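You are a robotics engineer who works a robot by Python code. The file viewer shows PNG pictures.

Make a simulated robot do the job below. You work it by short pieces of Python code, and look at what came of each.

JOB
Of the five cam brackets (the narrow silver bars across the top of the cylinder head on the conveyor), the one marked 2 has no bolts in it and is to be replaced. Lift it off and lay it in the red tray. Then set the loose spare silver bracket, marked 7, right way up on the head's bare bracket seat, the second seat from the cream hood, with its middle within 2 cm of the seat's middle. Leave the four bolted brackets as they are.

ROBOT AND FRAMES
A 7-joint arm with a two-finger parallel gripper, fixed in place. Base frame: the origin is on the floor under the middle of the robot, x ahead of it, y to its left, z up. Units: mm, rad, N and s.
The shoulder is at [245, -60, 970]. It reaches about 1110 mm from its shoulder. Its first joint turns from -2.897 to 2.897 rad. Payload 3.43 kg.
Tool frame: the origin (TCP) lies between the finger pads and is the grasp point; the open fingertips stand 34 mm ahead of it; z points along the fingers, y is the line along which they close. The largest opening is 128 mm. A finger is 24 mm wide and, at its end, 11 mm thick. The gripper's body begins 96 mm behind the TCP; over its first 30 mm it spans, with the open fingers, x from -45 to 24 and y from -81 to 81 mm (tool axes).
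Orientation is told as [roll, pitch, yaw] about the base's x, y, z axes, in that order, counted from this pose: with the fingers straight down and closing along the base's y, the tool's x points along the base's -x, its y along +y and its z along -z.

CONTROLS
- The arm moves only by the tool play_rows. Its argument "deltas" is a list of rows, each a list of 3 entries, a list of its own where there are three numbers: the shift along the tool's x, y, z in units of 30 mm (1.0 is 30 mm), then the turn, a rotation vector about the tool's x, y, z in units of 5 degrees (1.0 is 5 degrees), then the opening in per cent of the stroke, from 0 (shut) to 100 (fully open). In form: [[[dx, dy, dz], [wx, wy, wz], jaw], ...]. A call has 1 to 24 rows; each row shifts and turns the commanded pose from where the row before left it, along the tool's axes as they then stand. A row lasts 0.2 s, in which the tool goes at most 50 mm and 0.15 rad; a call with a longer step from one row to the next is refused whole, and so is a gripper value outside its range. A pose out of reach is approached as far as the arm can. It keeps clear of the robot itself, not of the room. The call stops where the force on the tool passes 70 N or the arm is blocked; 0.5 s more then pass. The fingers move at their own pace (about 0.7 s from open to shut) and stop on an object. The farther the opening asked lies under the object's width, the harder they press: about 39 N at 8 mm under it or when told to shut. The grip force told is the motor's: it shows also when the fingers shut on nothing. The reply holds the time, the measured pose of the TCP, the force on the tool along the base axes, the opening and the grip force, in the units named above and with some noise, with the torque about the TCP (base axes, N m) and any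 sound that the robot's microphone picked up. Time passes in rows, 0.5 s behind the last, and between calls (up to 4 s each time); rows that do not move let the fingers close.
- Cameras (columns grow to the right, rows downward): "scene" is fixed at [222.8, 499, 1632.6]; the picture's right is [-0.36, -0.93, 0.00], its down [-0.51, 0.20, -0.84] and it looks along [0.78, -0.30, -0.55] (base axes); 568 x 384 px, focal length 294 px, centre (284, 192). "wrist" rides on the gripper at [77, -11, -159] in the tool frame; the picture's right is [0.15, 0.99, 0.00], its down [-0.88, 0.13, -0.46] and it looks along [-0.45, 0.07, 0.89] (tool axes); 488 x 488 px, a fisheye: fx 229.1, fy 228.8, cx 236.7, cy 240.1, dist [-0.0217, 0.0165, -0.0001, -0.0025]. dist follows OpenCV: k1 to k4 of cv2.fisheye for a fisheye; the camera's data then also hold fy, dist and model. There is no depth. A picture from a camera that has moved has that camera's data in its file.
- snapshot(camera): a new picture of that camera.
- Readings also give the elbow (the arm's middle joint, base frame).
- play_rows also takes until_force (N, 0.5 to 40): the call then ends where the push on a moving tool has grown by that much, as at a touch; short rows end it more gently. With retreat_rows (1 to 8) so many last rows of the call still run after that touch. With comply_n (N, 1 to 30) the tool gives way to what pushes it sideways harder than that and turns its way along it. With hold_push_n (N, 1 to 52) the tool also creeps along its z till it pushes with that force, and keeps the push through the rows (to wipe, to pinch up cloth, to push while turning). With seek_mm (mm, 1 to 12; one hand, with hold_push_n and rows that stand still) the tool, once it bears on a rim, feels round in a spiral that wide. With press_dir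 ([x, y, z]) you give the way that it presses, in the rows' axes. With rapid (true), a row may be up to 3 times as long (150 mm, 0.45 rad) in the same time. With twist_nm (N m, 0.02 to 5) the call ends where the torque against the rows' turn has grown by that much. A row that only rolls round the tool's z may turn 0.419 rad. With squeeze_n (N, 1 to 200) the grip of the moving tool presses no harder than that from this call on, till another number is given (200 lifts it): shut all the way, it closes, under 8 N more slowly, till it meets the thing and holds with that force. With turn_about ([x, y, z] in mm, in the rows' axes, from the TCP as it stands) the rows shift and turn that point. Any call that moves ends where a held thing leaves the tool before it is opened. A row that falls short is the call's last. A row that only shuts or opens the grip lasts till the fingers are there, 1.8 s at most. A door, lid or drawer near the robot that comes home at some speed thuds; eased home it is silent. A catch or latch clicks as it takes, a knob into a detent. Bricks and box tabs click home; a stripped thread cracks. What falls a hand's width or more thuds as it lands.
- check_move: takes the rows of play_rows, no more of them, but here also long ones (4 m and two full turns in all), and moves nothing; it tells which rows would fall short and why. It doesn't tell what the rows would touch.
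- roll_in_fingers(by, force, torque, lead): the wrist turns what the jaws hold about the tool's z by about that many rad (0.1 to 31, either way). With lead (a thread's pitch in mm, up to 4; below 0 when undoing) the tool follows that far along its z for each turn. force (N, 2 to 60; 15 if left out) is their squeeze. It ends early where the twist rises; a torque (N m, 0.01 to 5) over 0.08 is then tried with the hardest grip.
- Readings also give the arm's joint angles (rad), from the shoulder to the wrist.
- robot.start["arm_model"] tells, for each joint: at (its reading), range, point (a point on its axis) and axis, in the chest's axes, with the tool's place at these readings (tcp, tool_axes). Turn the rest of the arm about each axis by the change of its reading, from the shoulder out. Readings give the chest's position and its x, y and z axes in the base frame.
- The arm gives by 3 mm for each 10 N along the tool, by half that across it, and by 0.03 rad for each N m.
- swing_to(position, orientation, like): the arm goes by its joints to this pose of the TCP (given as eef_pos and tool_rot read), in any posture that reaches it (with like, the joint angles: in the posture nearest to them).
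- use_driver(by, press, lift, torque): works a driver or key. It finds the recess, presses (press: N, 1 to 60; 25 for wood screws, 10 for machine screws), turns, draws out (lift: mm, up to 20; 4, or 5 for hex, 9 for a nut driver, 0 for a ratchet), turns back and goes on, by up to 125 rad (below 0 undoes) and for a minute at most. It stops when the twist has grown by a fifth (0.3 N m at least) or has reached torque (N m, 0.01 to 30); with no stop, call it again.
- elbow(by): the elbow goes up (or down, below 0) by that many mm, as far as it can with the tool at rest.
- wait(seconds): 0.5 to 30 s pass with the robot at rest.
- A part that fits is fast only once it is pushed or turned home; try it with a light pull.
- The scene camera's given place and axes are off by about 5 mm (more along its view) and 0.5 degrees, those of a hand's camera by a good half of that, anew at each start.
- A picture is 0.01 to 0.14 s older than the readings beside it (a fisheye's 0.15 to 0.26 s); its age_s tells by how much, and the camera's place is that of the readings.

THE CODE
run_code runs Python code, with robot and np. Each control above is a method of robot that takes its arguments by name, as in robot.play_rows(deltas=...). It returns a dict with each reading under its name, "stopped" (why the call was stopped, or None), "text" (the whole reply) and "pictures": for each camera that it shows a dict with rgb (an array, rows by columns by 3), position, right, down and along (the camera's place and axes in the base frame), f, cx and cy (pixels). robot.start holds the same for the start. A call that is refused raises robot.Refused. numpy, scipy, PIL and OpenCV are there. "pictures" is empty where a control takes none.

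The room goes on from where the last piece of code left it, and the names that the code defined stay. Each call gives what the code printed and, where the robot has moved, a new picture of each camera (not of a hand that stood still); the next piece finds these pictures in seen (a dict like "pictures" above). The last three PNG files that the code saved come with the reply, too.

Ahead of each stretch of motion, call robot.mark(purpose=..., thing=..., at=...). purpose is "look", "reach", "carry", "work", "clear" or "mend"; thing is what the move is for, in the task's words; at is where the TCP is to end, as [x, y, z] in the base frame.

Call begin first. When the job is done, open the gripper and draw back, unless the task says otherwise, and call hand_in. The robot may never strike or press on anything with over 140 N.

Request:
begin()

```text
The code runs in /workdir/runs/start0.
t: 0.0
eef_pos: [494.9, -54.1, 1253.0]
tool_rot: [0.001, 0.003, 0.002]
wrist_force: [0.2, 0.3, -0.2]
moment: [-0.03, -0.01, -0.01]
width: 128.2
grasp_force: 0.1
joint angles: [-0.005, -0.452, 0.023, 1.841, 0.056, 1.738, -0.03]
elbow: [82.3, -60.1, 1395.0]
chest position: [258.3, -0.7, 966.2]
chest axes: [[0.9999, -0.0003, -0.0136], [0.0003, 1.0, 0.0], [0.0136, 0.0, 0.9999]]
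at 0 s; pictures: scene, wrist
```

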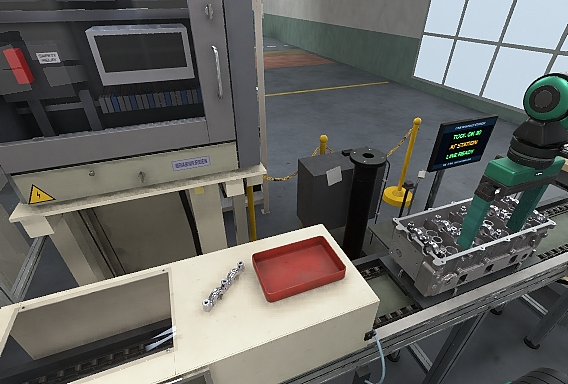

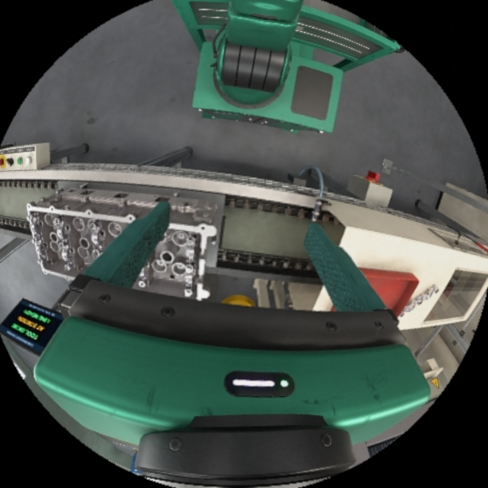

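```python
from PIL import Image
import cv2
print(robot.start.keys())
for k,v in robot.start['pictures'].items():
    print(k,{a:b for a,b in v.items() if a!='rgb'})
print(robot.start['arm_model'])
def up(p,box,s,name):
    im=Image.fromarray(p['rgb']).crop(box)
    im=im.resize((im.width*s,im.height*s),Image.BICUBIC); im.save(name)
P0=robot.start['pictures']
up(P0['scene'],(380,170,568,310),6,'a.png')
up(P0['scene'],(180,220,380,330),6,'b.png')
up(P0['wrist'],(10,170,250,310),5,'c.png')
```

```text
dict_keys(['stopped', 'text', 't', 'eef_pos', 'tool_rot', 'wrist_force', 'moment', 'width', 'grasp_force', 'joint angles', 'elbow', 'chest position', 'chest axes', 'pictures', 'arm_model'])
scene {'position': array([ 222.8,  499. , 1632.6]), 'right': array([-0.3611, -0.9325,  0.    ]), 'down': array([-0.5115,  0.1981, -0.8361]), 'along': array([ 0.7797, -0.3019, -0.5485]), 'f': 294.1, 'cx': 284.0, 'cy': 192.0, 'age_s': 0.032}
wrist {'position': array([ 416.1,  -65.4, 1411.2]), 'right': array([-1.456e-01,  9.894e-01,  5.000e-04]), 'down': array([0.8811, 0.1293, 0.455 ]), 'along': array([ 0.45  ,  0.0666, -0.8905]), 'f': 229.1, 'cx': 236.7, 'cy': 240.1, 'fy': 228.8, 'dist': array([-0.0217,  0.0165, -0.0001, -0.0025]), 'model': 'fisheye', 'age_s': 0.226}
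{'at': [-0.00559, -0.45204, 0.02269, 1.84202, 0.05637, 1.73905, -0.02915], 'range': [[-2.86234, 2.86234], [-1.46608, 2.05949], [-2.56563, 2.56563], [0.03491, 2.56563], [-1.46608, 1.46608], [-2.00713, 2.00713], [-3.00197, 3.00197]], 'point': [[-11.2, -60.0, -146.5], [-13.2, -60.0, 3.5], [-74.6, -60.3, 125.6], [-180.9, -60.0, 429.3], [123.0, -51.0, 531.3], [207.5, -53.5, 548.0], [209.4, -53.5, 478.0]], 'axis': [[0.0136, 0.0, -0.9999], [-0.0056, 1.0, -0.0001], [-0.4489, -0.0025, 0.8936], [-0.026, 0.9996, -0.0103], [0.1932, -0.0051, -0.9811], [0.0294, 0.9996, 0.0006], [0.0262, -0.0002, -0.9997]], 'slides': [False, False, False, False, False, False, False], 'tcp': [214.1, -53.5, 297.1], 'tool_axes': [[-0.9997, 0.0003, -0.0262], [0.0003, 1.0, -0.0002], [0.0262, -0.0002, -0.9997]]}
at 0 s; pictures: a.png, b.png, c.png
```

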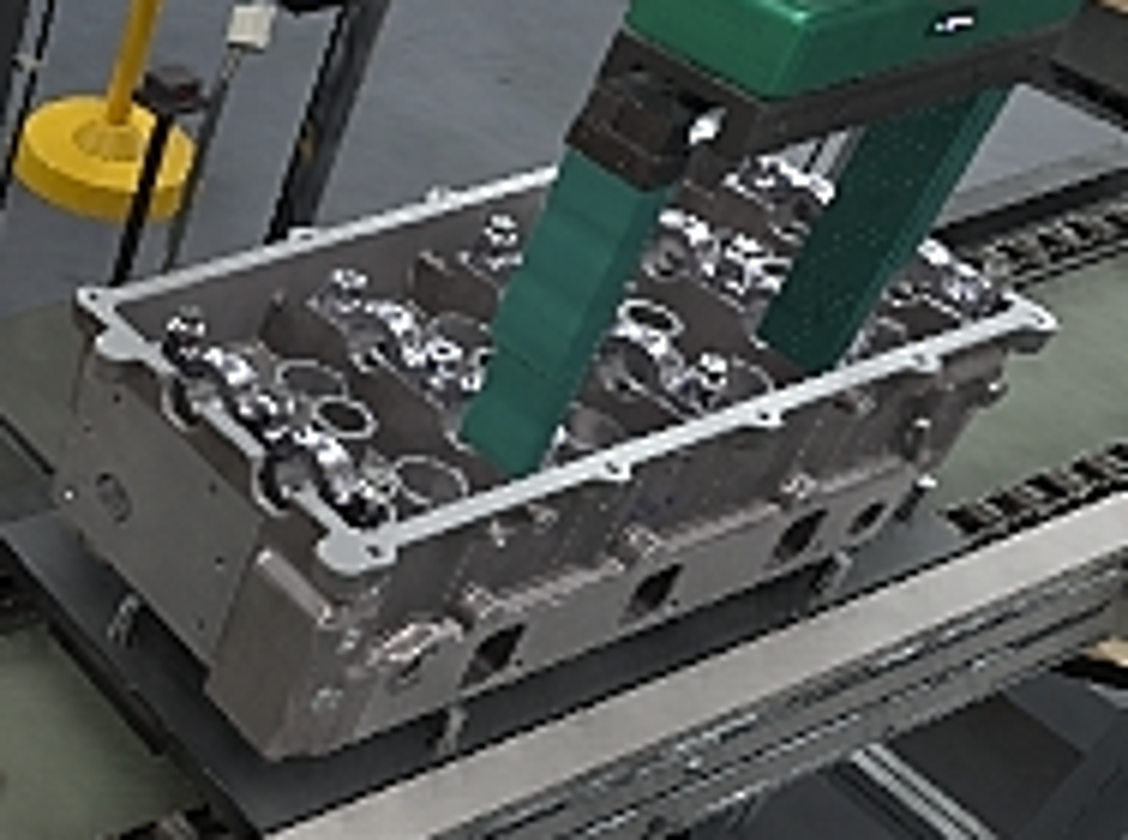

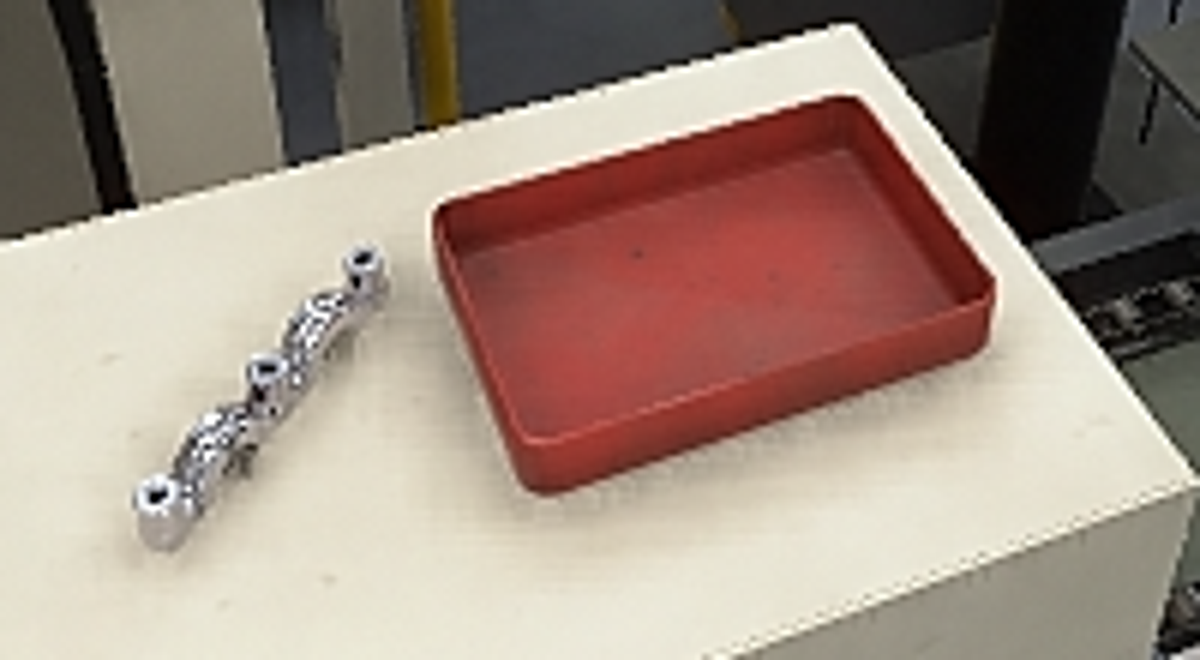

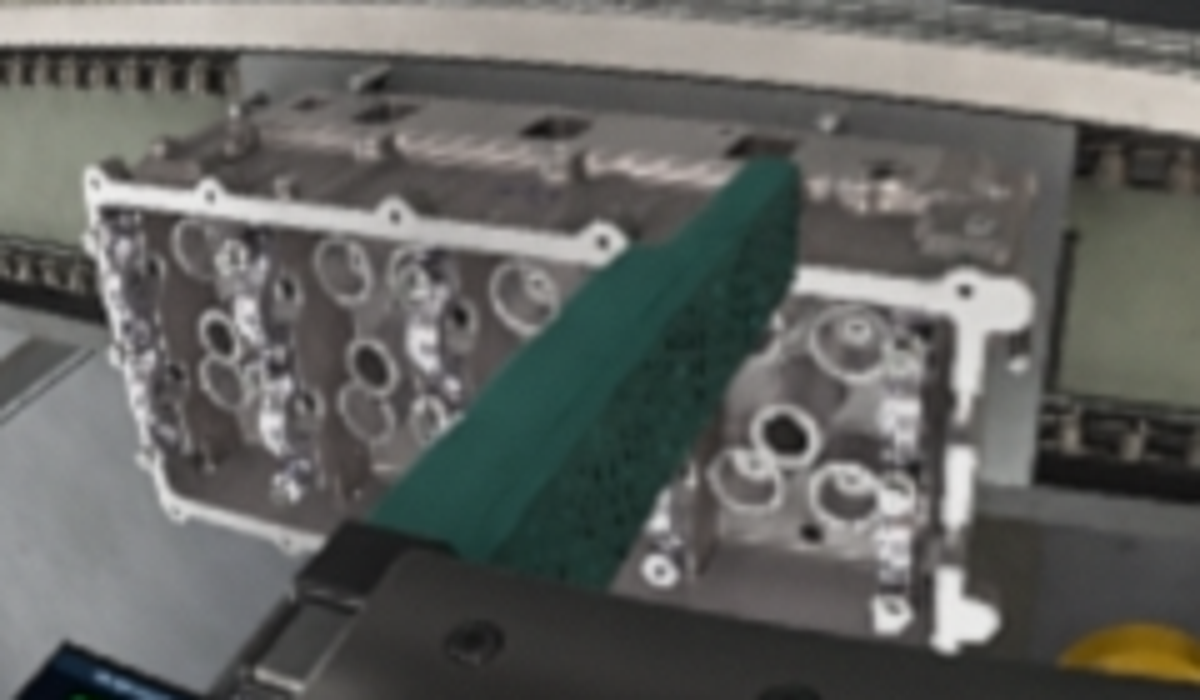

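```python
from scipy.spatial.transform import Rotation as Rot
def ray(p,u,v):
    if p.get('model')=='fisheye':
        x=(u-p['cx'])/p['f']; y=(v-p['cy'])/p['fy']
        td=np.hypot(x,y); t=td; k=p['dist']
        for _ in range(20):
            t=t-(t*(1+k[0]*t**2+k[1]*t**4+k[2]*t**6+k[3]*t**8)-td)/(1+3*k[0]*t**2+5*k[1]*t**4+7*k[2]*t**6+9*k[3]*t**8)
        d=np.array([np.sin(t)*x/td,np.sin(t)*y/td,np.cos(t)])
    else:
        d=np.array([(u-p['cx'])/p['f'],(v-p['cy'])/p['f'],1.])
    w=d[0]*np.array(p['right'])+d[1]*np.array(p['down'])+d[2]*np.array(p['along'])
    return np.array(p['position'],float),w/np.linalg.norm(w)
def proj(p,X):
    X=np.asarray(X,float); D=X-np.array(p['position'])
    x=D@np.array(p['right']);y=D@np.array(p['down']);z=D@np.array(p['along'])
    if p.get('model')=='fisheye':
        r=np.hypot(x,y)+1e-9; t=np.arctan2(r,z);k=p['dist']
        td=t*(1+k[0]*t**2+k[1]*t**4+k[2]*t**6+k[3]*t**8)
        return np.stack([p['cx']+p['f']*td*x/r,p['cy']+p['fy']*td*y/r],-1)
    return np.stack([p['cx']+p['f']*x/z,p['cy']+p['f']*y/z],-1)
def tri(*obs):
    A=np.zeros((3,3));b=np.zeros(3);R=[]
    for p,u,v in obs:
        o,d=ray(p,u,v);M=np.eye(3)-np.outer(d,d);A+=M;b+=M@o;R.append((o,M))
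    X=np.linalg.solve(A,b)
    return X.round(1),[round(float(np.linalg.norm(M@(X-o))),1) for o,M in R]
def onz(p,u,v,z):
    o,d=ray(p,u,v);return (o+d*(z-o[2])/d[2]).round(1)
def ortho(p,z,xr,yr,res,name=None,grid=20):
    # picture: up = +x, left = +y
    xs=np.arange(xr[1],xr[0],-res);ys=np.arange(yr[1],yr[0],-res)
    Y,X=np.meshgrid(ys,xs);uv=proj(p,np.stack([X,Y,np.full_like(X,z)],-1))-0.5
    im=cv2.remap(p['rgb'],uv[...,0].astype('f4'),uv[...,1].astype('f4'),cv2.INTER_CUBIC)
    if grid:
        ov=im.copy()
        for x in range(int(np.ceil(xr[0]/grid))*grid,int(xr[1]),grid):
            r=int((xr[1]-x)/res);cv2.line(ov,(0,r),(im.shape[1],r),(255,255,0),1);cv2.putText(im,str(x),(2,r-2),0,0.4,(255,255,0),1);cv2.putText(ov,str(x),(2,r-2),0,0.4,(255,255,0),1)
        for y in range(int(np.ceil(yr[0]/grid))*grid,int(yr[1]),grid):
            c=int((yr[1]-y)/res);cv2.line(ov,(c,0),(c,im.shape[0]),(255,255,0),1);cv2.putText(im,str(y),(c+2,12),0,0.4,(255,255,0),1);cv2.putText(ov,str(y),(c+2,12),0,0.4,(255,255,0),1)
        im=cv2.addWeighted(im,0.75,ov,0.25,0)
    if name: Image.fromarray(im).save(name)
    return im
S=P0['scene'];W=P0['wrist']
sa=lambda u,v:(S,380+u/6,170+v/6); wc=lambda u,v:(W,10+u/5,170+v/5); sb=lambda u,v:(S,180+u/6,220+v/6)
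print('rim near hood',tri(sa(375,552),wc(965,290)))
print('rim 2',tri(sa(615,468),wc(602,241)))
print('rim 3',tri(sa(765,415),wc(395,215)))
print('rim 4',tri(sa(920,360),wc(210,196)))
print('rim 5',tri(sa(1040,320),wc(95,183)))
print('ring',tri(sa(343,417),wc(786,435)))
print('br2 far boss',tri(sa(347,279),wc(660,571)))
print('br1 far boss',tri(sa(186,325),wc(892,612)))
up(W,(340,230,460,340),8,'c.png')
```

```text
rim near hood (array([ 588.9, -100.6, 1040.6]), [0.7, 0.7])
rim 2 (array([ 583.6, -237.5, 1049.1]), [0.7, 0.7])
rim 3 (array([ 580. , -328.7, 1055.3]), [0.7, 0.7])
rim 4 (array([ 577. , -428.3, 1062. ]), [0.0, 0.0])
rim 5 (array([ 570.4, -496.8, 1073. ]), [1.3, 1.3])
ring (array([ 672.5, -171.2, 1025.3]), [2.1, 2.1])
br2 far boss (array([ 732.4, -222.2, 1054.4]), [2.4, 2.4])
br1 far boss (array([ 736.2, -120.2, 1051.1]), [1.9, 1.9])
at 0 s; pictures: c.png
```

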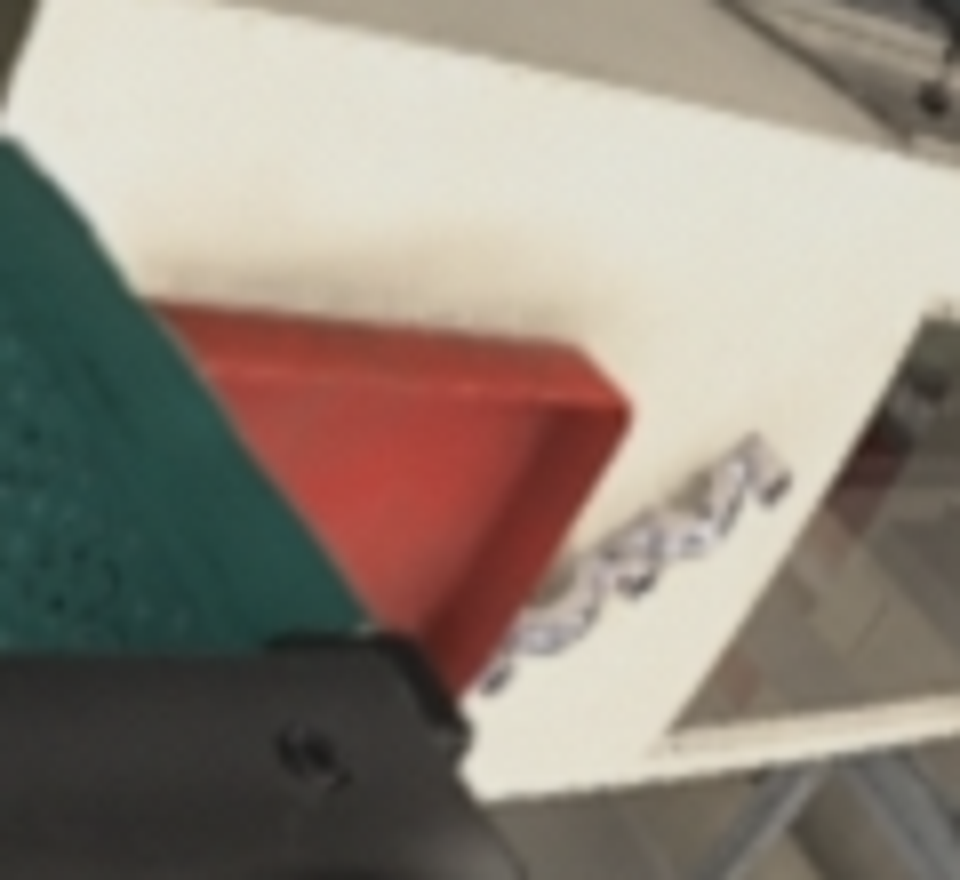

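```python
wd=lambda u,v:(W,340+u/8,230+v/8)
print('spare near',tri(sb(157,495),wd(776,490)))
print('spare mid',tri(sb(267,370),wd(640,587)))
print('spare far',tri(sb(364,258),wd(493,683)))
print('tray corner top',tri(sb(528,440),wd(628,405)))
print('tray corner bottom',tri(sb(540,492),wd(575,345)))
for z in (1020,1040):
  print(z)
  for s,w in [((375,552),(965,290)),((615,468),(602,241)),((765,415),(395,215)),((920,360),(210,196)),((1040,320),(95,183))]:
    print(onz(*sa(*s),z),onz(*wc(*w),z))
ortho(S,1040,(520,820),(-600,-40),0.5,'a.png',40);ortho(W,1040,(520,820),(-600,-40),0.5,'b.png',40);
```

```text
spare near (array([ 652.3,  511.1, 1090.5]), [0.2, 0.2])
spare mid (array([ 693.3,  463.3, 1090.4]), [0.1, 0.1])
spare far (array([ 733.9,  414.9, 1091.2]), [0.6, 0.6])
tray corner top (array([ 616.9,  382.9, 1101.2]), [1.4, 1.4])
tray corner bottom (array([ 614.6,  380. , 1073.3]), [1.2, 1.2])
1020
[ 602.5 -121.6 1020. ] [ 597.7 -102.6 1020. ]
[ 602.4 -274.5 1020. ] [ 596.1 -251.4 1020. ]
[ 602.7 -379.4 1020. ] [ 595.4 -354.8 1020. ]
[ 603.  -496.5 1020. ] [ 596.3 -471.9 1020. ]
[ 601.9 -591.3 1020. ] [ 596.1 -564.  1020. ]
1040
[ 590.1 -101.4 1040. ] [ 588.4 -100.7 1040. ]
[ 590.1 -249.2 1040. ] [ 586.9 -241.9 1040. ]
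[ 590.3 -350.7 1040. ] [ 586.2 -340.  1040. ]
[ 590.6 -464.  1040. ] [ 587.1 -451.1 1040. ]
[ 589.5 -555.7 1040. ] [ 586.9 -538.5 1040. ]
at 0 s; pictures: a.png, b.png
```

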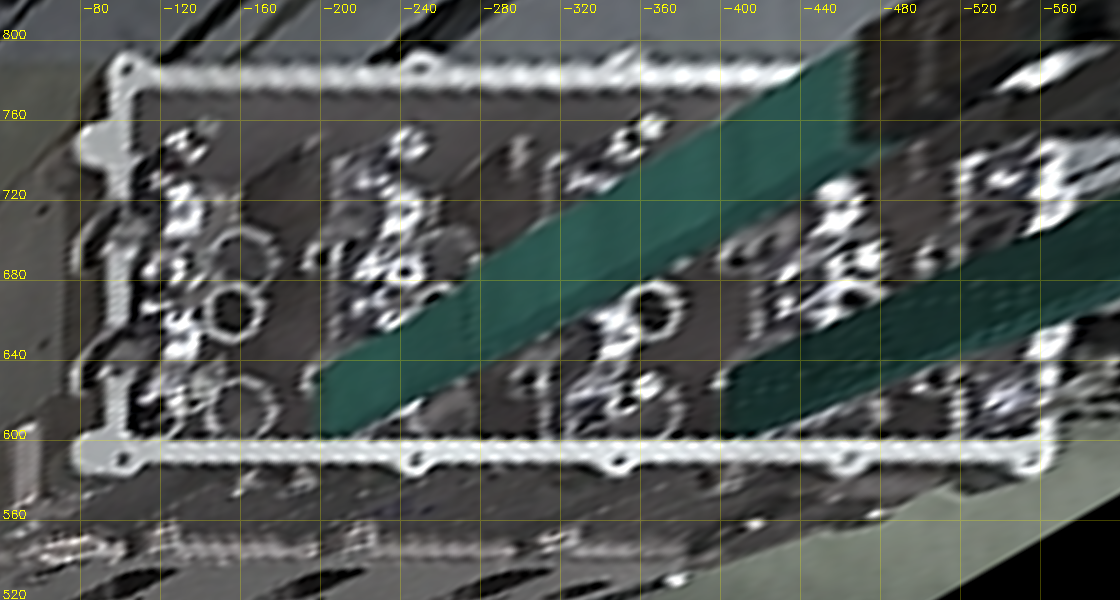

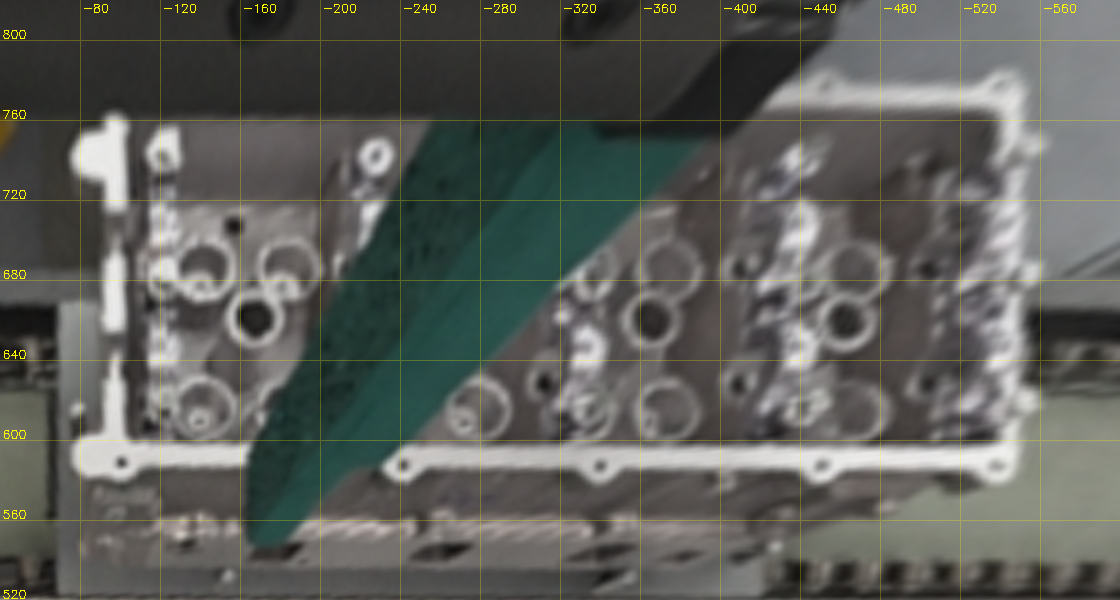

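```python
ortho(S,1101,(560,800),(130,560),0.4,'a.png',20)
R0=np.diag([-1.,1,-1])
def Rof(rpy): return Rot.from_euler('xyz',rpy).as_matrix()@R0
st={'p':np.array(robot.start['eef_pos'],float),'R':Rof(robot.start['tool_rot']),'jaw':100}
def rows_for(poses,p=None,R=None):
    p=st['p'].copy() if p is None else p;R=st['R'].copy() if R is None else R;rows=[]
    for q,Q,j in poses:
        d=R.T@(np.array(q)-p)/30; w=Rot.from_matrix(R.T@Q).as_rotvec()/np.radians(5)
        rows.append([[float(x) for x in d],[float(x) for x in w],float(j)]);p=np.array(q,float);R=Q
    return rows
def ease(s): return s*s*(3-2*s)
def path(ctrl,rpy,jaw,n,rot=(0,1),jw=(0,1),ez=ease):
    # Bezier from present pose through control points, eased by arc length
    from math import comb
    C=np.array([st['p']]+[np.array(c,float) for c in ctrl]);m=len(C)-1
    t=np.linspace(0,1,400)[:,None]
    B=sum(comb(m,i)*t**i*(1-t)**(m-i)*C[i] for i in range(m+1))
    L=np.r_[0,np.cumsum(np.linalg.norm(np.diff(B,axis=0),axis=1))]
    rv=Rot.from_matrix(Rof(rpy)@st['R'].T).as_rotvec();out=[]
    for i in range(1,n+1):
        s=ez(i/n);q=np.array([np.interp(s*L[-1],L,B[:,k]) for k in range(3)])
        a=ease(np.clip((i/n-rot[0])/(rot[1]-rot[0]),0,1));b=np.clip((i/n-jw[0])/(jw[1]-jw[0]),0,1)
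        out.append((q,Rot.from_rotvec(rv*a).as_matrix()@st['R'],st['jaw']+(jaw-st['jaw'])*b))
    return out
def play(poses,**k):
    r=robot.play_rows(deltas=rows_for(poses),**k);print(r['text'])
    if r['stopped'] or k.get('until_force'):
        st['p']=np.array(r['eef_pos'],float);st['R']=Rof(r['tool_rot'])
    else:
        st['p']=np.array(poses[-1][0],float);st['R']=poses[-1][1]
    st['jaw']=poses[-1][2]
    return r
ps=path([(600,-190,1230),(676,-222,1150)],[0,0,0],45,12)
print(robot.check_move(deltas=rows_for(ps))['text'])
```

```text
every row is in reach
at 0 s; pictures: scene, wrist, a.png
```

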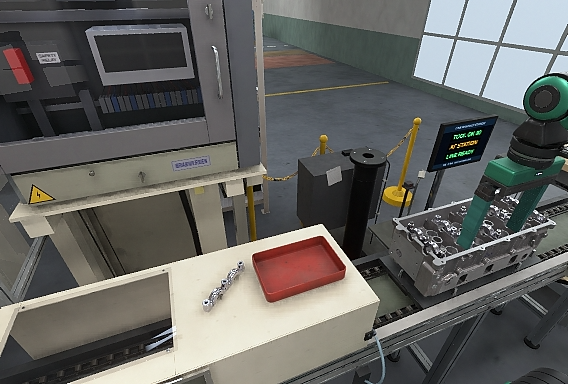

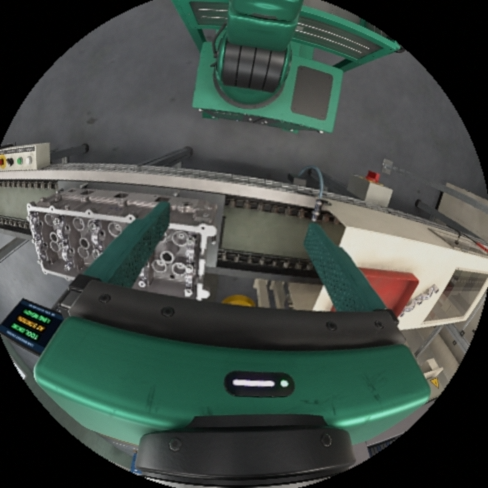

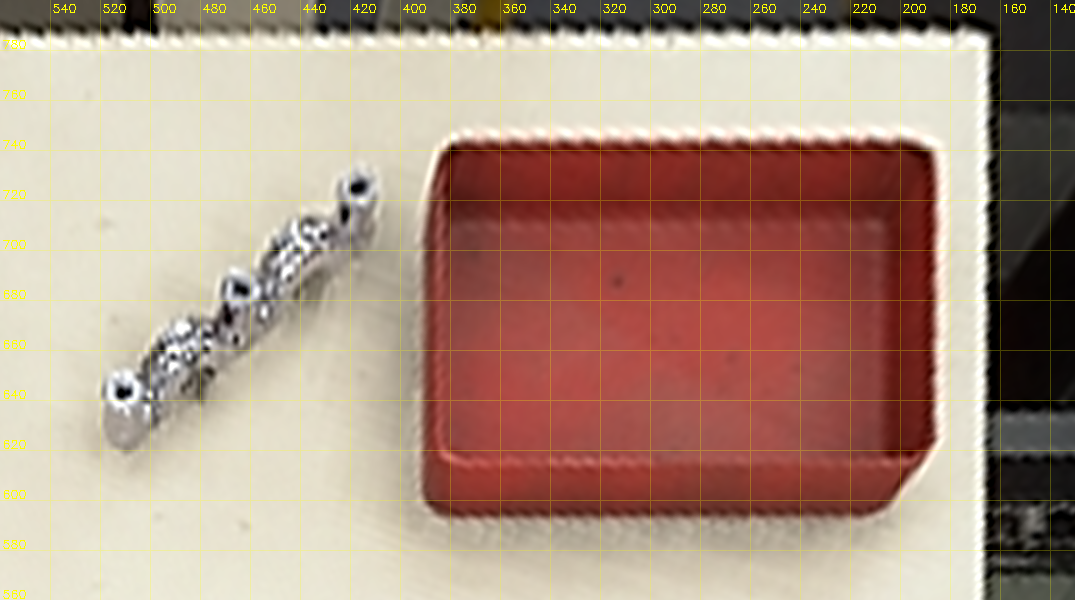

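```python
robot.mark(purpose="reach",thing="cam bracket marked 2",at=[676,-222,1140])
r1=play(path([(660,-210,1240),(676,-222,1140)],[0,0,0],42,12))
```

```text
t: 3.5
eef_pos: [672.9, -222.6, 1142.4]
tool_rot: [-0.005, -0.004, -0.001]
wrist_force: [0.2, 1.4, 0.6]
moment: [-0.02, 0.0, 0.0]
width: 53.8
grasp_force: 0.1
joint angles: [0.515, -0.017, 0.134, 1.752, -0.023, 1.389, -0.36]
elbow: [276.1, -69.3, 1426.8]
joints allow a turn about the tool's z of: [3.316, -2.618]
chest position: [258.4, -0.7, 966.2]
chest axes: [[0.9999, -0.0002, -0.0137], [0.0002, 1.0, 0.0], [0.0137, 0.0, 0.9999]]
at 4 s; pictures: scene, wrist
```

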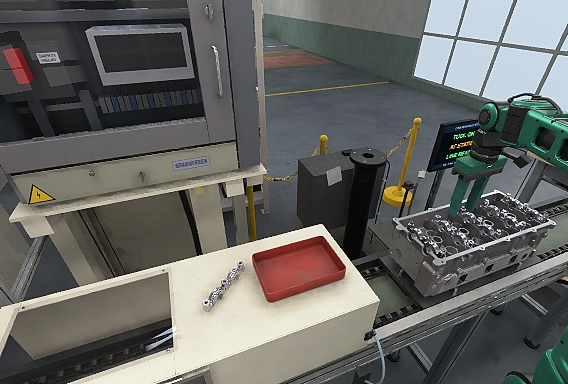

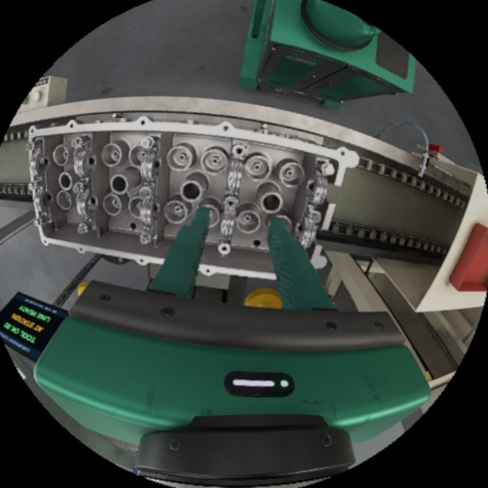

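```python
W1=seen['wrist'];S1=seen['scene']
print({a:b for a,b in W1.items() if a!='rgb'})
sn=robot.snapshot(camera='wrist');print(sn['text'])
def avg(cam,n=6):
    ps=[robot.snapshot(camera=cam)['pictures'][cam] for _ in range(n)]
    p=dict(ps[-1]);p['rgb']=np.mean([q['rgb'] for q in ps],0).round().astype('u1')
    for k in('position','right','down','along'):p[k]=np.mean([q[k] for q in ps],0)
    return p
W1=avg('wrist');S1=avg('scene')
up(W1,(160,115,340,285),6,'a.png');up(S1,(380,170,568,310),6,'b.png')
ortho(W1,1045,(570,800),(-360,-70),0.25,'c.png',20);
```

```text
{'position': array([ 594.8, -233.2, 1299.9]), 'right': array([-0.1467,  0.9892, -0.0068]), 'down': array([0.8784, 0.1334, 0.4591]), 'along': array([ 0.455 ,  0.0614, -0.8883]), 'f': 229.1, 'cx': 236.7, 'cy': 240.1, 'fy': 228.8, 'dist': array([-0.0217,  0.0165, -0.0001, -0.0025]), 'model': 'fisheye', 'age_s': 0.205}
taken
at 4 s; pictures: a.png, b.png, c.png
```

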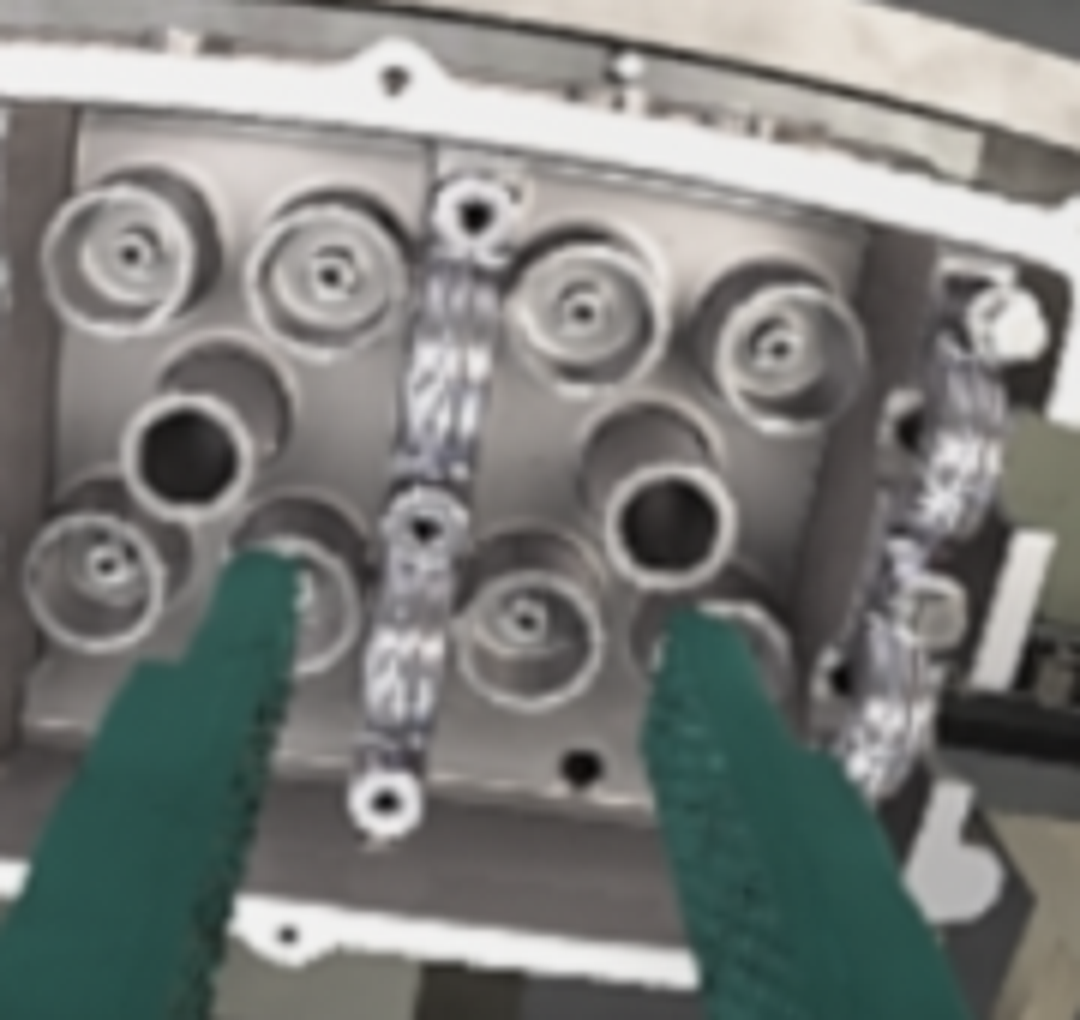

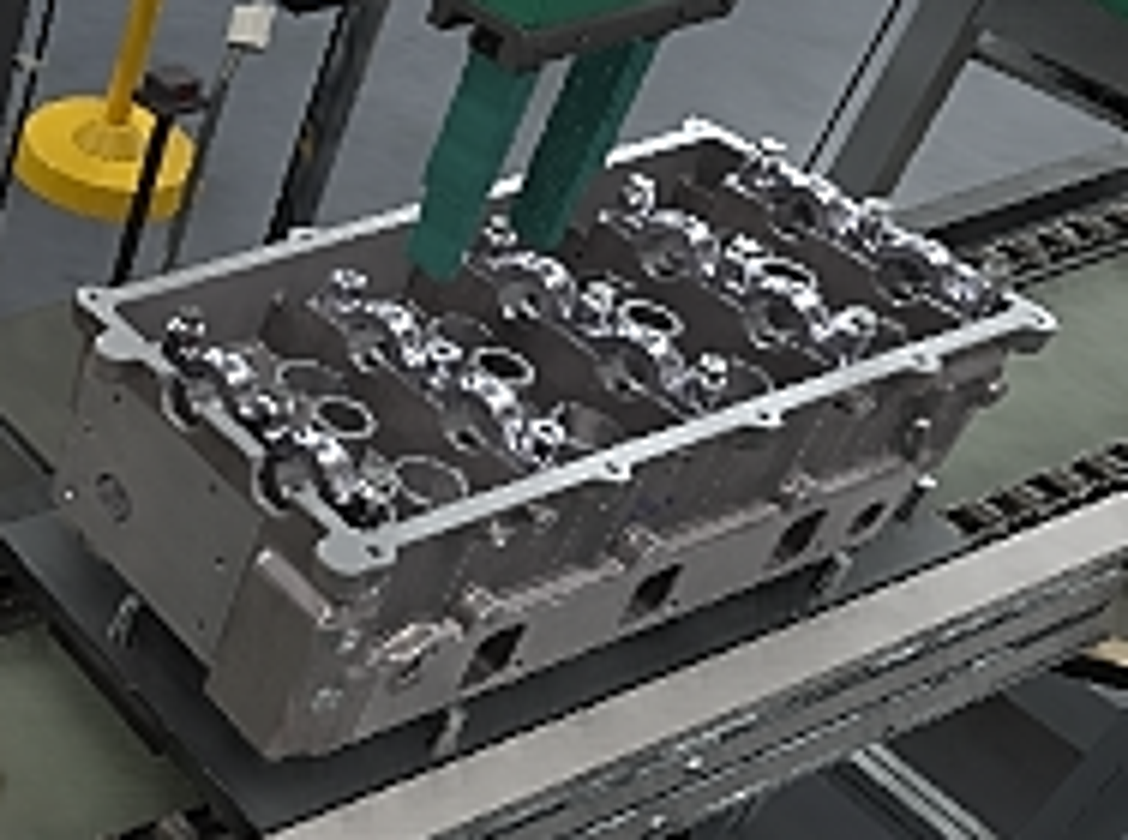

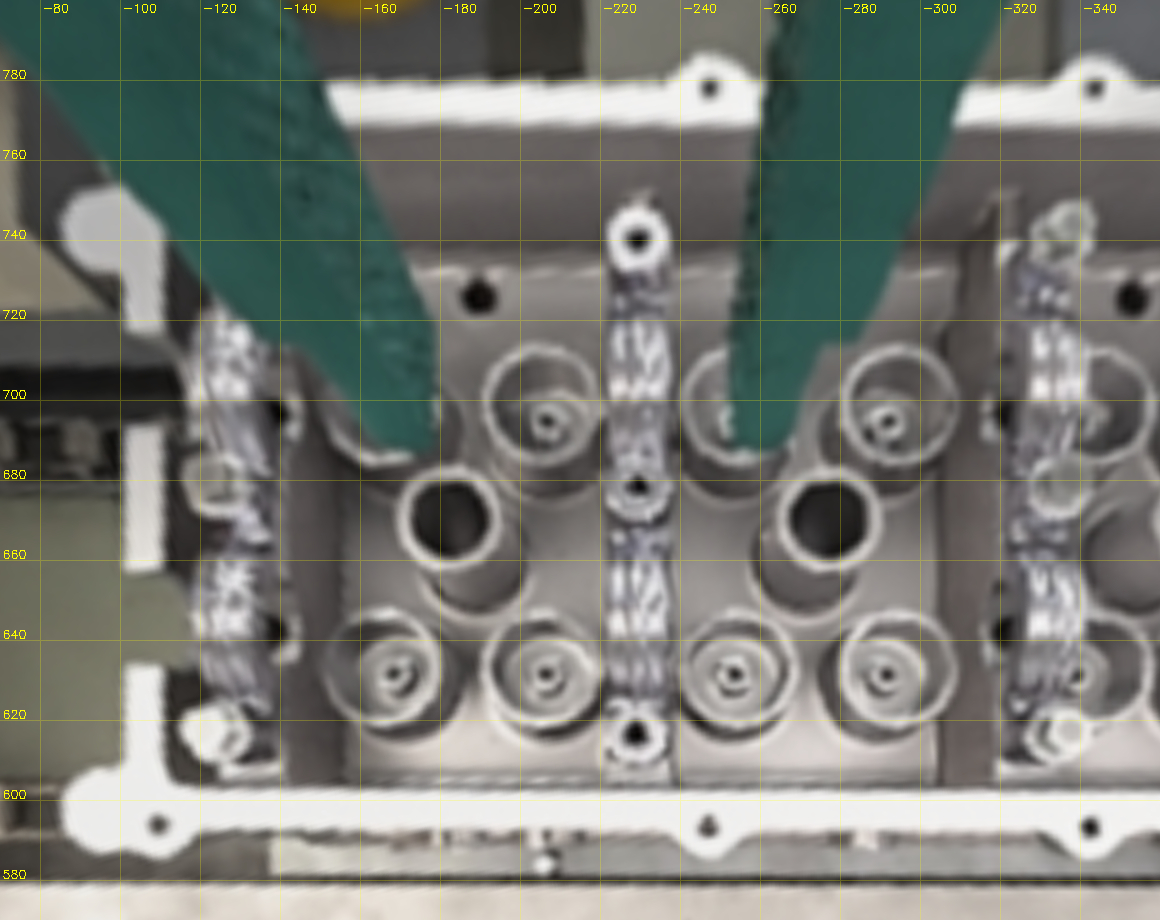

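```python
w1=lambda u,v:(W1,160+u/6,115+v/6)
def intool(p,r,u,v,z):
    o,d=ray(p,u,v);R=Rof(r['tool_rot']);o=R.T@(o-np.array(r['eef_pos']));d=R.T@d
    return (o+d*(z-o[2])/d[2]).round(1)
for uv in [(672,608),(297,558),(735,622),(238,552)]:
    print(intool(W1,r1,*w1(*uv)[1:],34))
print('rim2',tri(wc(602,241),w1(395,78)),tri(sa(615,468),w1(395,78)))
print('rimfar2',tri(sa(303,235),w1(288,935)))
print('far boss',tri(wc(660,571),w1(385,802)),tri(sa(347,279),w1(385,802)))
print('mid boss',tri(sa(443,351),w1(423,528)))
print('near boss',tri(sa(546,430),w1(474,215)))
print('ring',tri(wc(786,435),w1(668,525)),tri(sa(343,417),w1(668,525)))
print('ring2',tri(sa(502,365),w1(187,455)))
up(W1,(20,105,190,275),6,'a.png');up(W1,(270,125,380,285),6,'b.png')
ortho(S1,1045,(570,800),(-360,-70),0.25,'c.png',20);
```

```text
[ 8.8 30.8 34. ]
[  8.3 -25.8  34. ]
[ 8.1 40.9 34. ]
[  8.1 -34.7  34. ]
rim2 (array([ 592.7, -248. , 1027.3]), [0.0, 0.0]) (array([ 591.3, -248.1, 1040.3]), [1.7, 1.7])
rimfar2 (array([ 784. , -247.3, 1040.9]), [2.5, 2.5])
far boss (array([ 745. , -229.5, 1036.3]), [0.1, 0.1]) (array([ 738.3, -229.5, 1049.9]), [1.0, 1.0])
mid boss (array([ 676.6, -230. , 1049.8]), [0.1, 0.1])
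near boss (array([ 615.5, -229.5, 1049.2]), [0.5, 0.5])
ring (array([ 680.8, -175.6, 1009. ]), [0.0, 0.0]) (array([ 678. , -177.6, 1020.4]), [0.6, 0.6])
ring2 (array([ 675.7, -280.6, 1025. ]), [0.3, 0.3])
at 4 s; pictures: a.png, b.png, c.png
```

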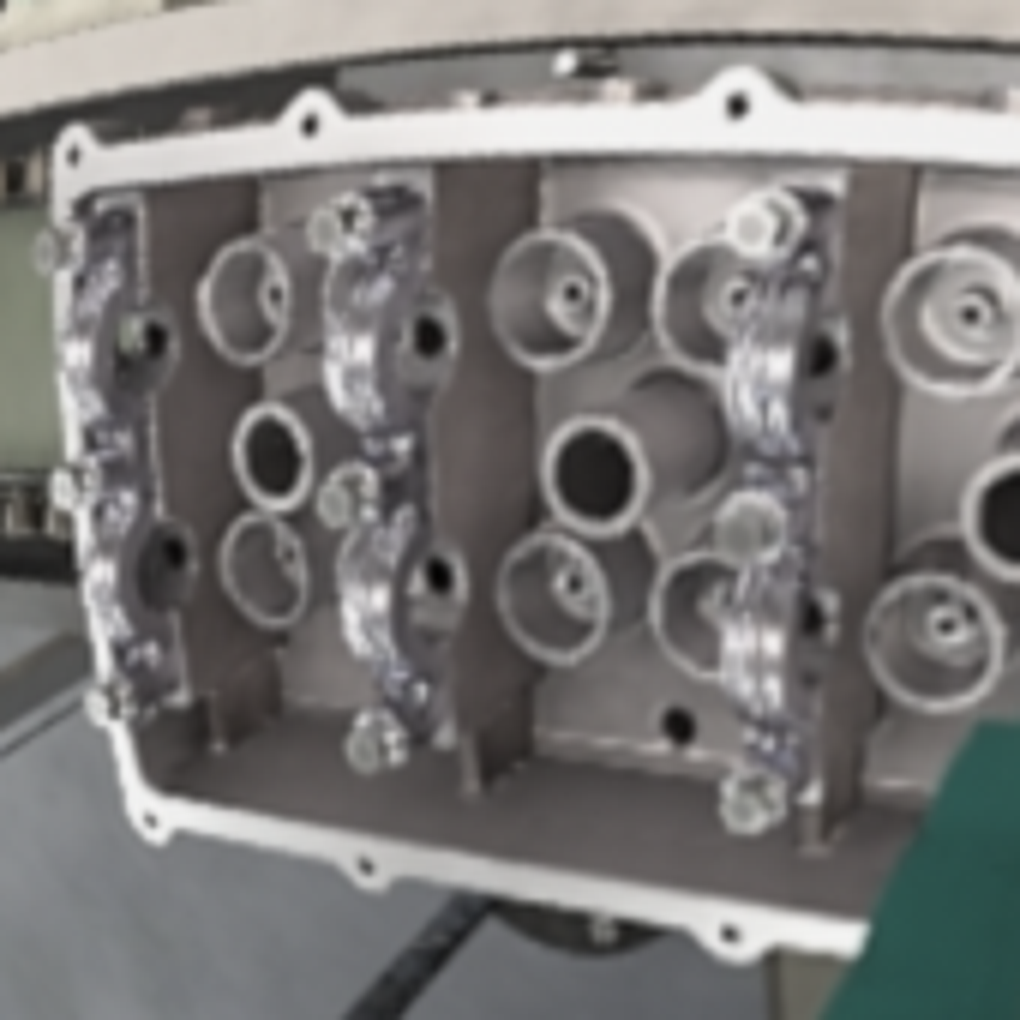

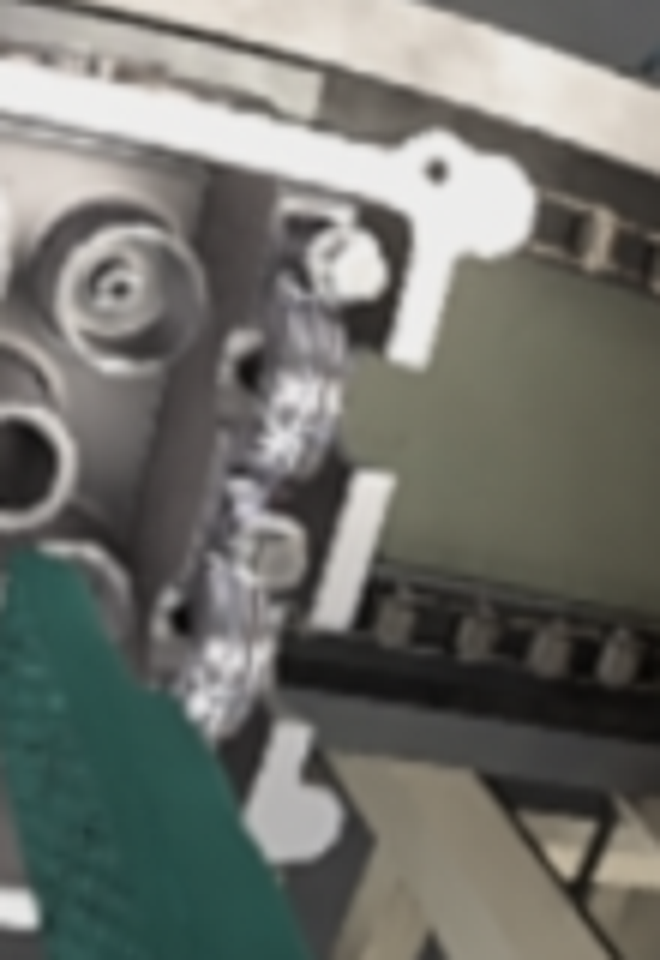

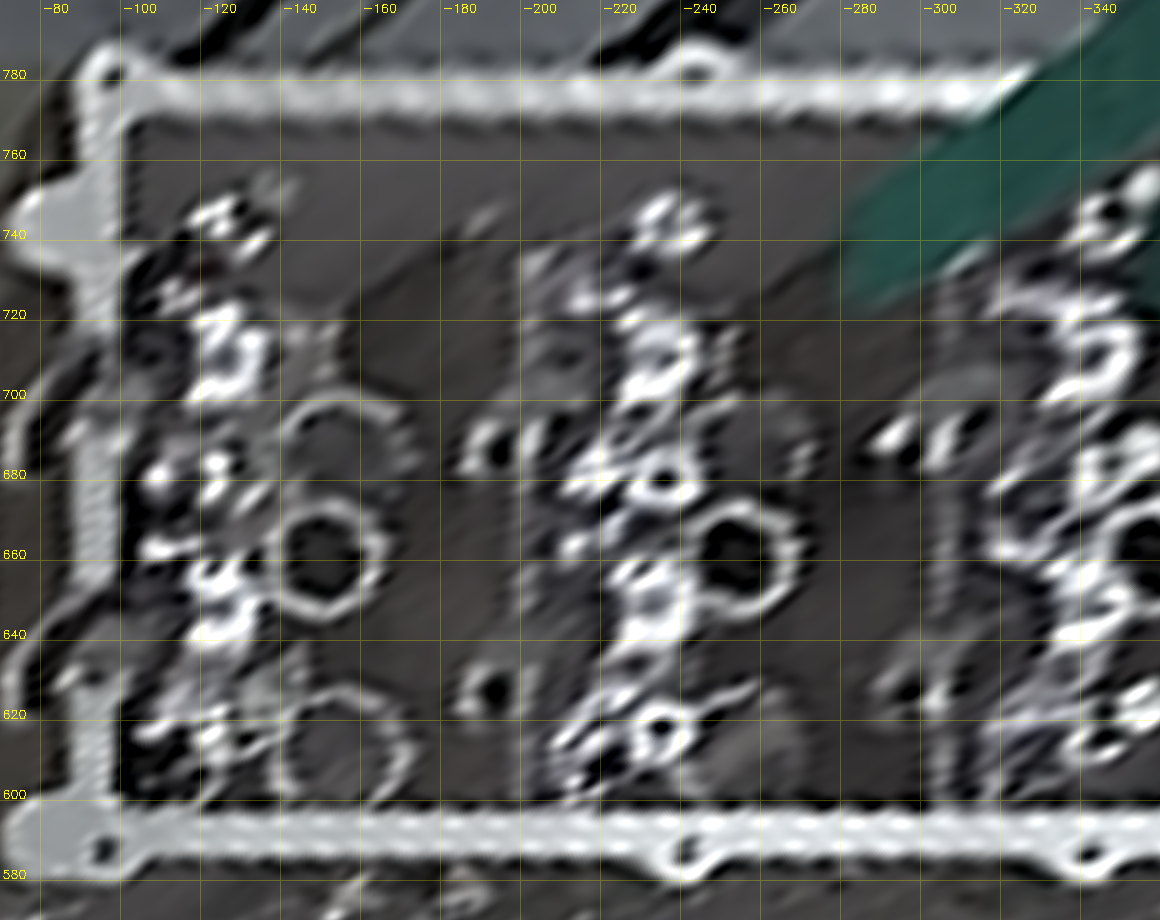

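```python
from scipy.optimize import least_squares
w1a=lambda u,v:(W1,20+u/6,105+v/6); w1b=lambda u,v:(W1,270+u/6,125+v/6)
up(W,(140,190,190,240),16,'a.png');up(W,(290,210,340,260),16,'b.png');up(S1,(435,180,495,230),16,'c.png')
pts={
 'rim1':[sa(375,552),wc(965,290),w1b(437,170)],
 'rim2':[sa(615,468),wc(602,241),w1(395,78)],
 'rim3':[sa(765,415),wc(395,215),w1a(737,105)],
 'rim4':[sa(920,360),wc(210,196),w1a(309,124)],
 'rim5':[sa(1040,320),wc(95,183),w1a(73,155)],
 'rimf2':[sa(303,235),w1(288,935)],
 'rimf5':[sa(697,126),wc(177,511),w1a(151,820)],
 'ring':[sa(343,417),wc(786,435),w1(668,525)],
 'ring2':[sa(502,365),w1(187,455)],
 'ring3':[sa(652,318),wc(372,365),w1a(595,473)],
 'ring4':[sa(785,272),wc(219,336),w1a(273,456)],
 'bfar':[sa(347,279),wc(660,571),w1(385,802)],
 'bmid':[sa(443,351),w1(423,528)],
 'bnear':[sa(546,430),w1(474,215)],
 'snear':[sb(157,495),wd(776,490)],'smid':[sb(267,370),wd(640,587)],'sfar':[sb(364,258),wd(493,683)],
}
def corr(p,c):
    c=c[:6] if p.get('model')=='fisheye' else c[6:12]
    A=np.array([p['right'],p['down'],p['along']]).T
    q=dict(p);q['position']=np.array(p['position'])+A@c[:3];B=A@Rot.from_rotvec(c[3:6]).as_matrix()
    q['right'],q['down'],q['along']=B.T;return q
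def BA(pts,extra=None):
    names=list(pts);x0=np.r_[np.zeros(12),np.concatenate([tri(*pts[n])[0] for n in names])]
    def f(x):
        c=x[:12];X=dict(zip(names,x[12:].reshape(-1,3)));r=[]
        for n in names:
            for p,u,v in pts[n]: r+=list((proj(corr(p,c),X[n])-[u,v])/0.35)
        r+=list(c/np.array([3,3,4,.005,.005,.005,5,5,8,.009,.009,.009]))
        for pre in('rim','ring','b','s'):
            z=np.array([X[n][2] for n in names if n.startswith(pre)]);r+=list((z-z.mean())/0.5)
        if extra:r+=extra(c,X)
        return np.array(r)
    s=least_squares(f,x0,x_scale=np.r_[[1,1,1,.002,.002,.002]*2,np.ones(len(x0)-12)])
    C=np.linalg.inv(s.jac.T@s.jac);sd=np.sqrt(np.diag(C))
    print('cost',s.cost,len(s.fun)-len(x0));print(s.x[:12].round(4))
    for i,n in enumerate(names):print(n,s.x[12+3*i:15+3*i].round(1),sd[12+3*i:15+3*i].round(1))
    return s.x[:12],dict(zip(names,s.x[12:].reshape(-1,3)))
def itl(p,r,u,v,z):
    o,d=ray(p,u,v);R=Rof(r['tool_rot']);o=R.T@(o-np.array(r['eef_pos']));d=R.T@d
    return (o+d*(z-o[2])/d[2])
def ex(c,X):
    q=corr(W1,c);t=[itl(q,r1,*w1(*uv)[1:],34) for uv in [(672,608),(297,558),(735,622),(238,552)]]
    return [np.mean([a[1] for a in t])/0.5]
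cal,X=BA(pts,ex)
for sy in(-1,1):
  for sx in(-9,9):
    print((proj(corr(S1,cal),np.array(r1['eef_pos'])+Rof(r1['tool_rot'])@[sx,sy*32.4+5.5,34])-[435,180])*16)
```

```text
cost 8.603278886636197 55
[-1.7003e+00 -9.3280e-01 -7.6790e-01 -1.0000e-04 -4.2000e-03 -2.0000e-03
 -5.8000e-02 -9.6040e-01  5.2879e+00 -7.0000e-03 -1.0000e-04  2.9000e-03]
rim1 [ 592.9 -105.2 1029.1] [3.1 0.8 3.5]
rim2 [ 591.9 -251.1 1029.2] [3.1 0.7 3.6]
rim3 [ 591.9 -353.  1029. ] [3.1 0.9 3.6]
rim4 [ 592.2 -468.1 1029. ] [3.1 1.3 3.6]
rim5 [ 591.9 -559.9 1029. ] [3.1 1.7 3.6]
rimf2 [ 789.3 -251.4 1029.1] [3.2 0.8 3.6]
rimf5 [ 789.3 -561.4 1029.1] [3.2 1.6 3.6]
ring [ 679.6 -179.1 1011. ] [3.1 0.7 3.7]
ring2 [ 679.1 -286.4 1011.1] [3.1 0.8 3.7]
ring3 [ 678.7 -393.9 1011.1] [3.1 1.1 3.7]
ring4 [ 679.2 -500.1 1011.1] [3.1 1.6 3.7]
bfar [ 742.8 -232.6 1039. ] [3.2 0.7 3.6]
bmid [ 679.4 -232.9 1039. ] [3.1 0.7 3.6]
bnear [ 616.3 -232.1 1039. ] [3.1 0.7 3.6]
snear [ 653.4  511.4 1086.4] [3.7 3.2 4.2]
smid [ 694.3  463.5 1086.3] [3.8 2.9 4.2]
sfar [ 735.5  415.1 1086.4] [3.9 2.6 4.2]
[476.57943605 454.25812043]
[559.78373373 510.1463898 ]
[206.71841415 534.55138662]
[287.33002605 593.07232088]
at 4 s; pictures: a.png, b.png, c.png
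```

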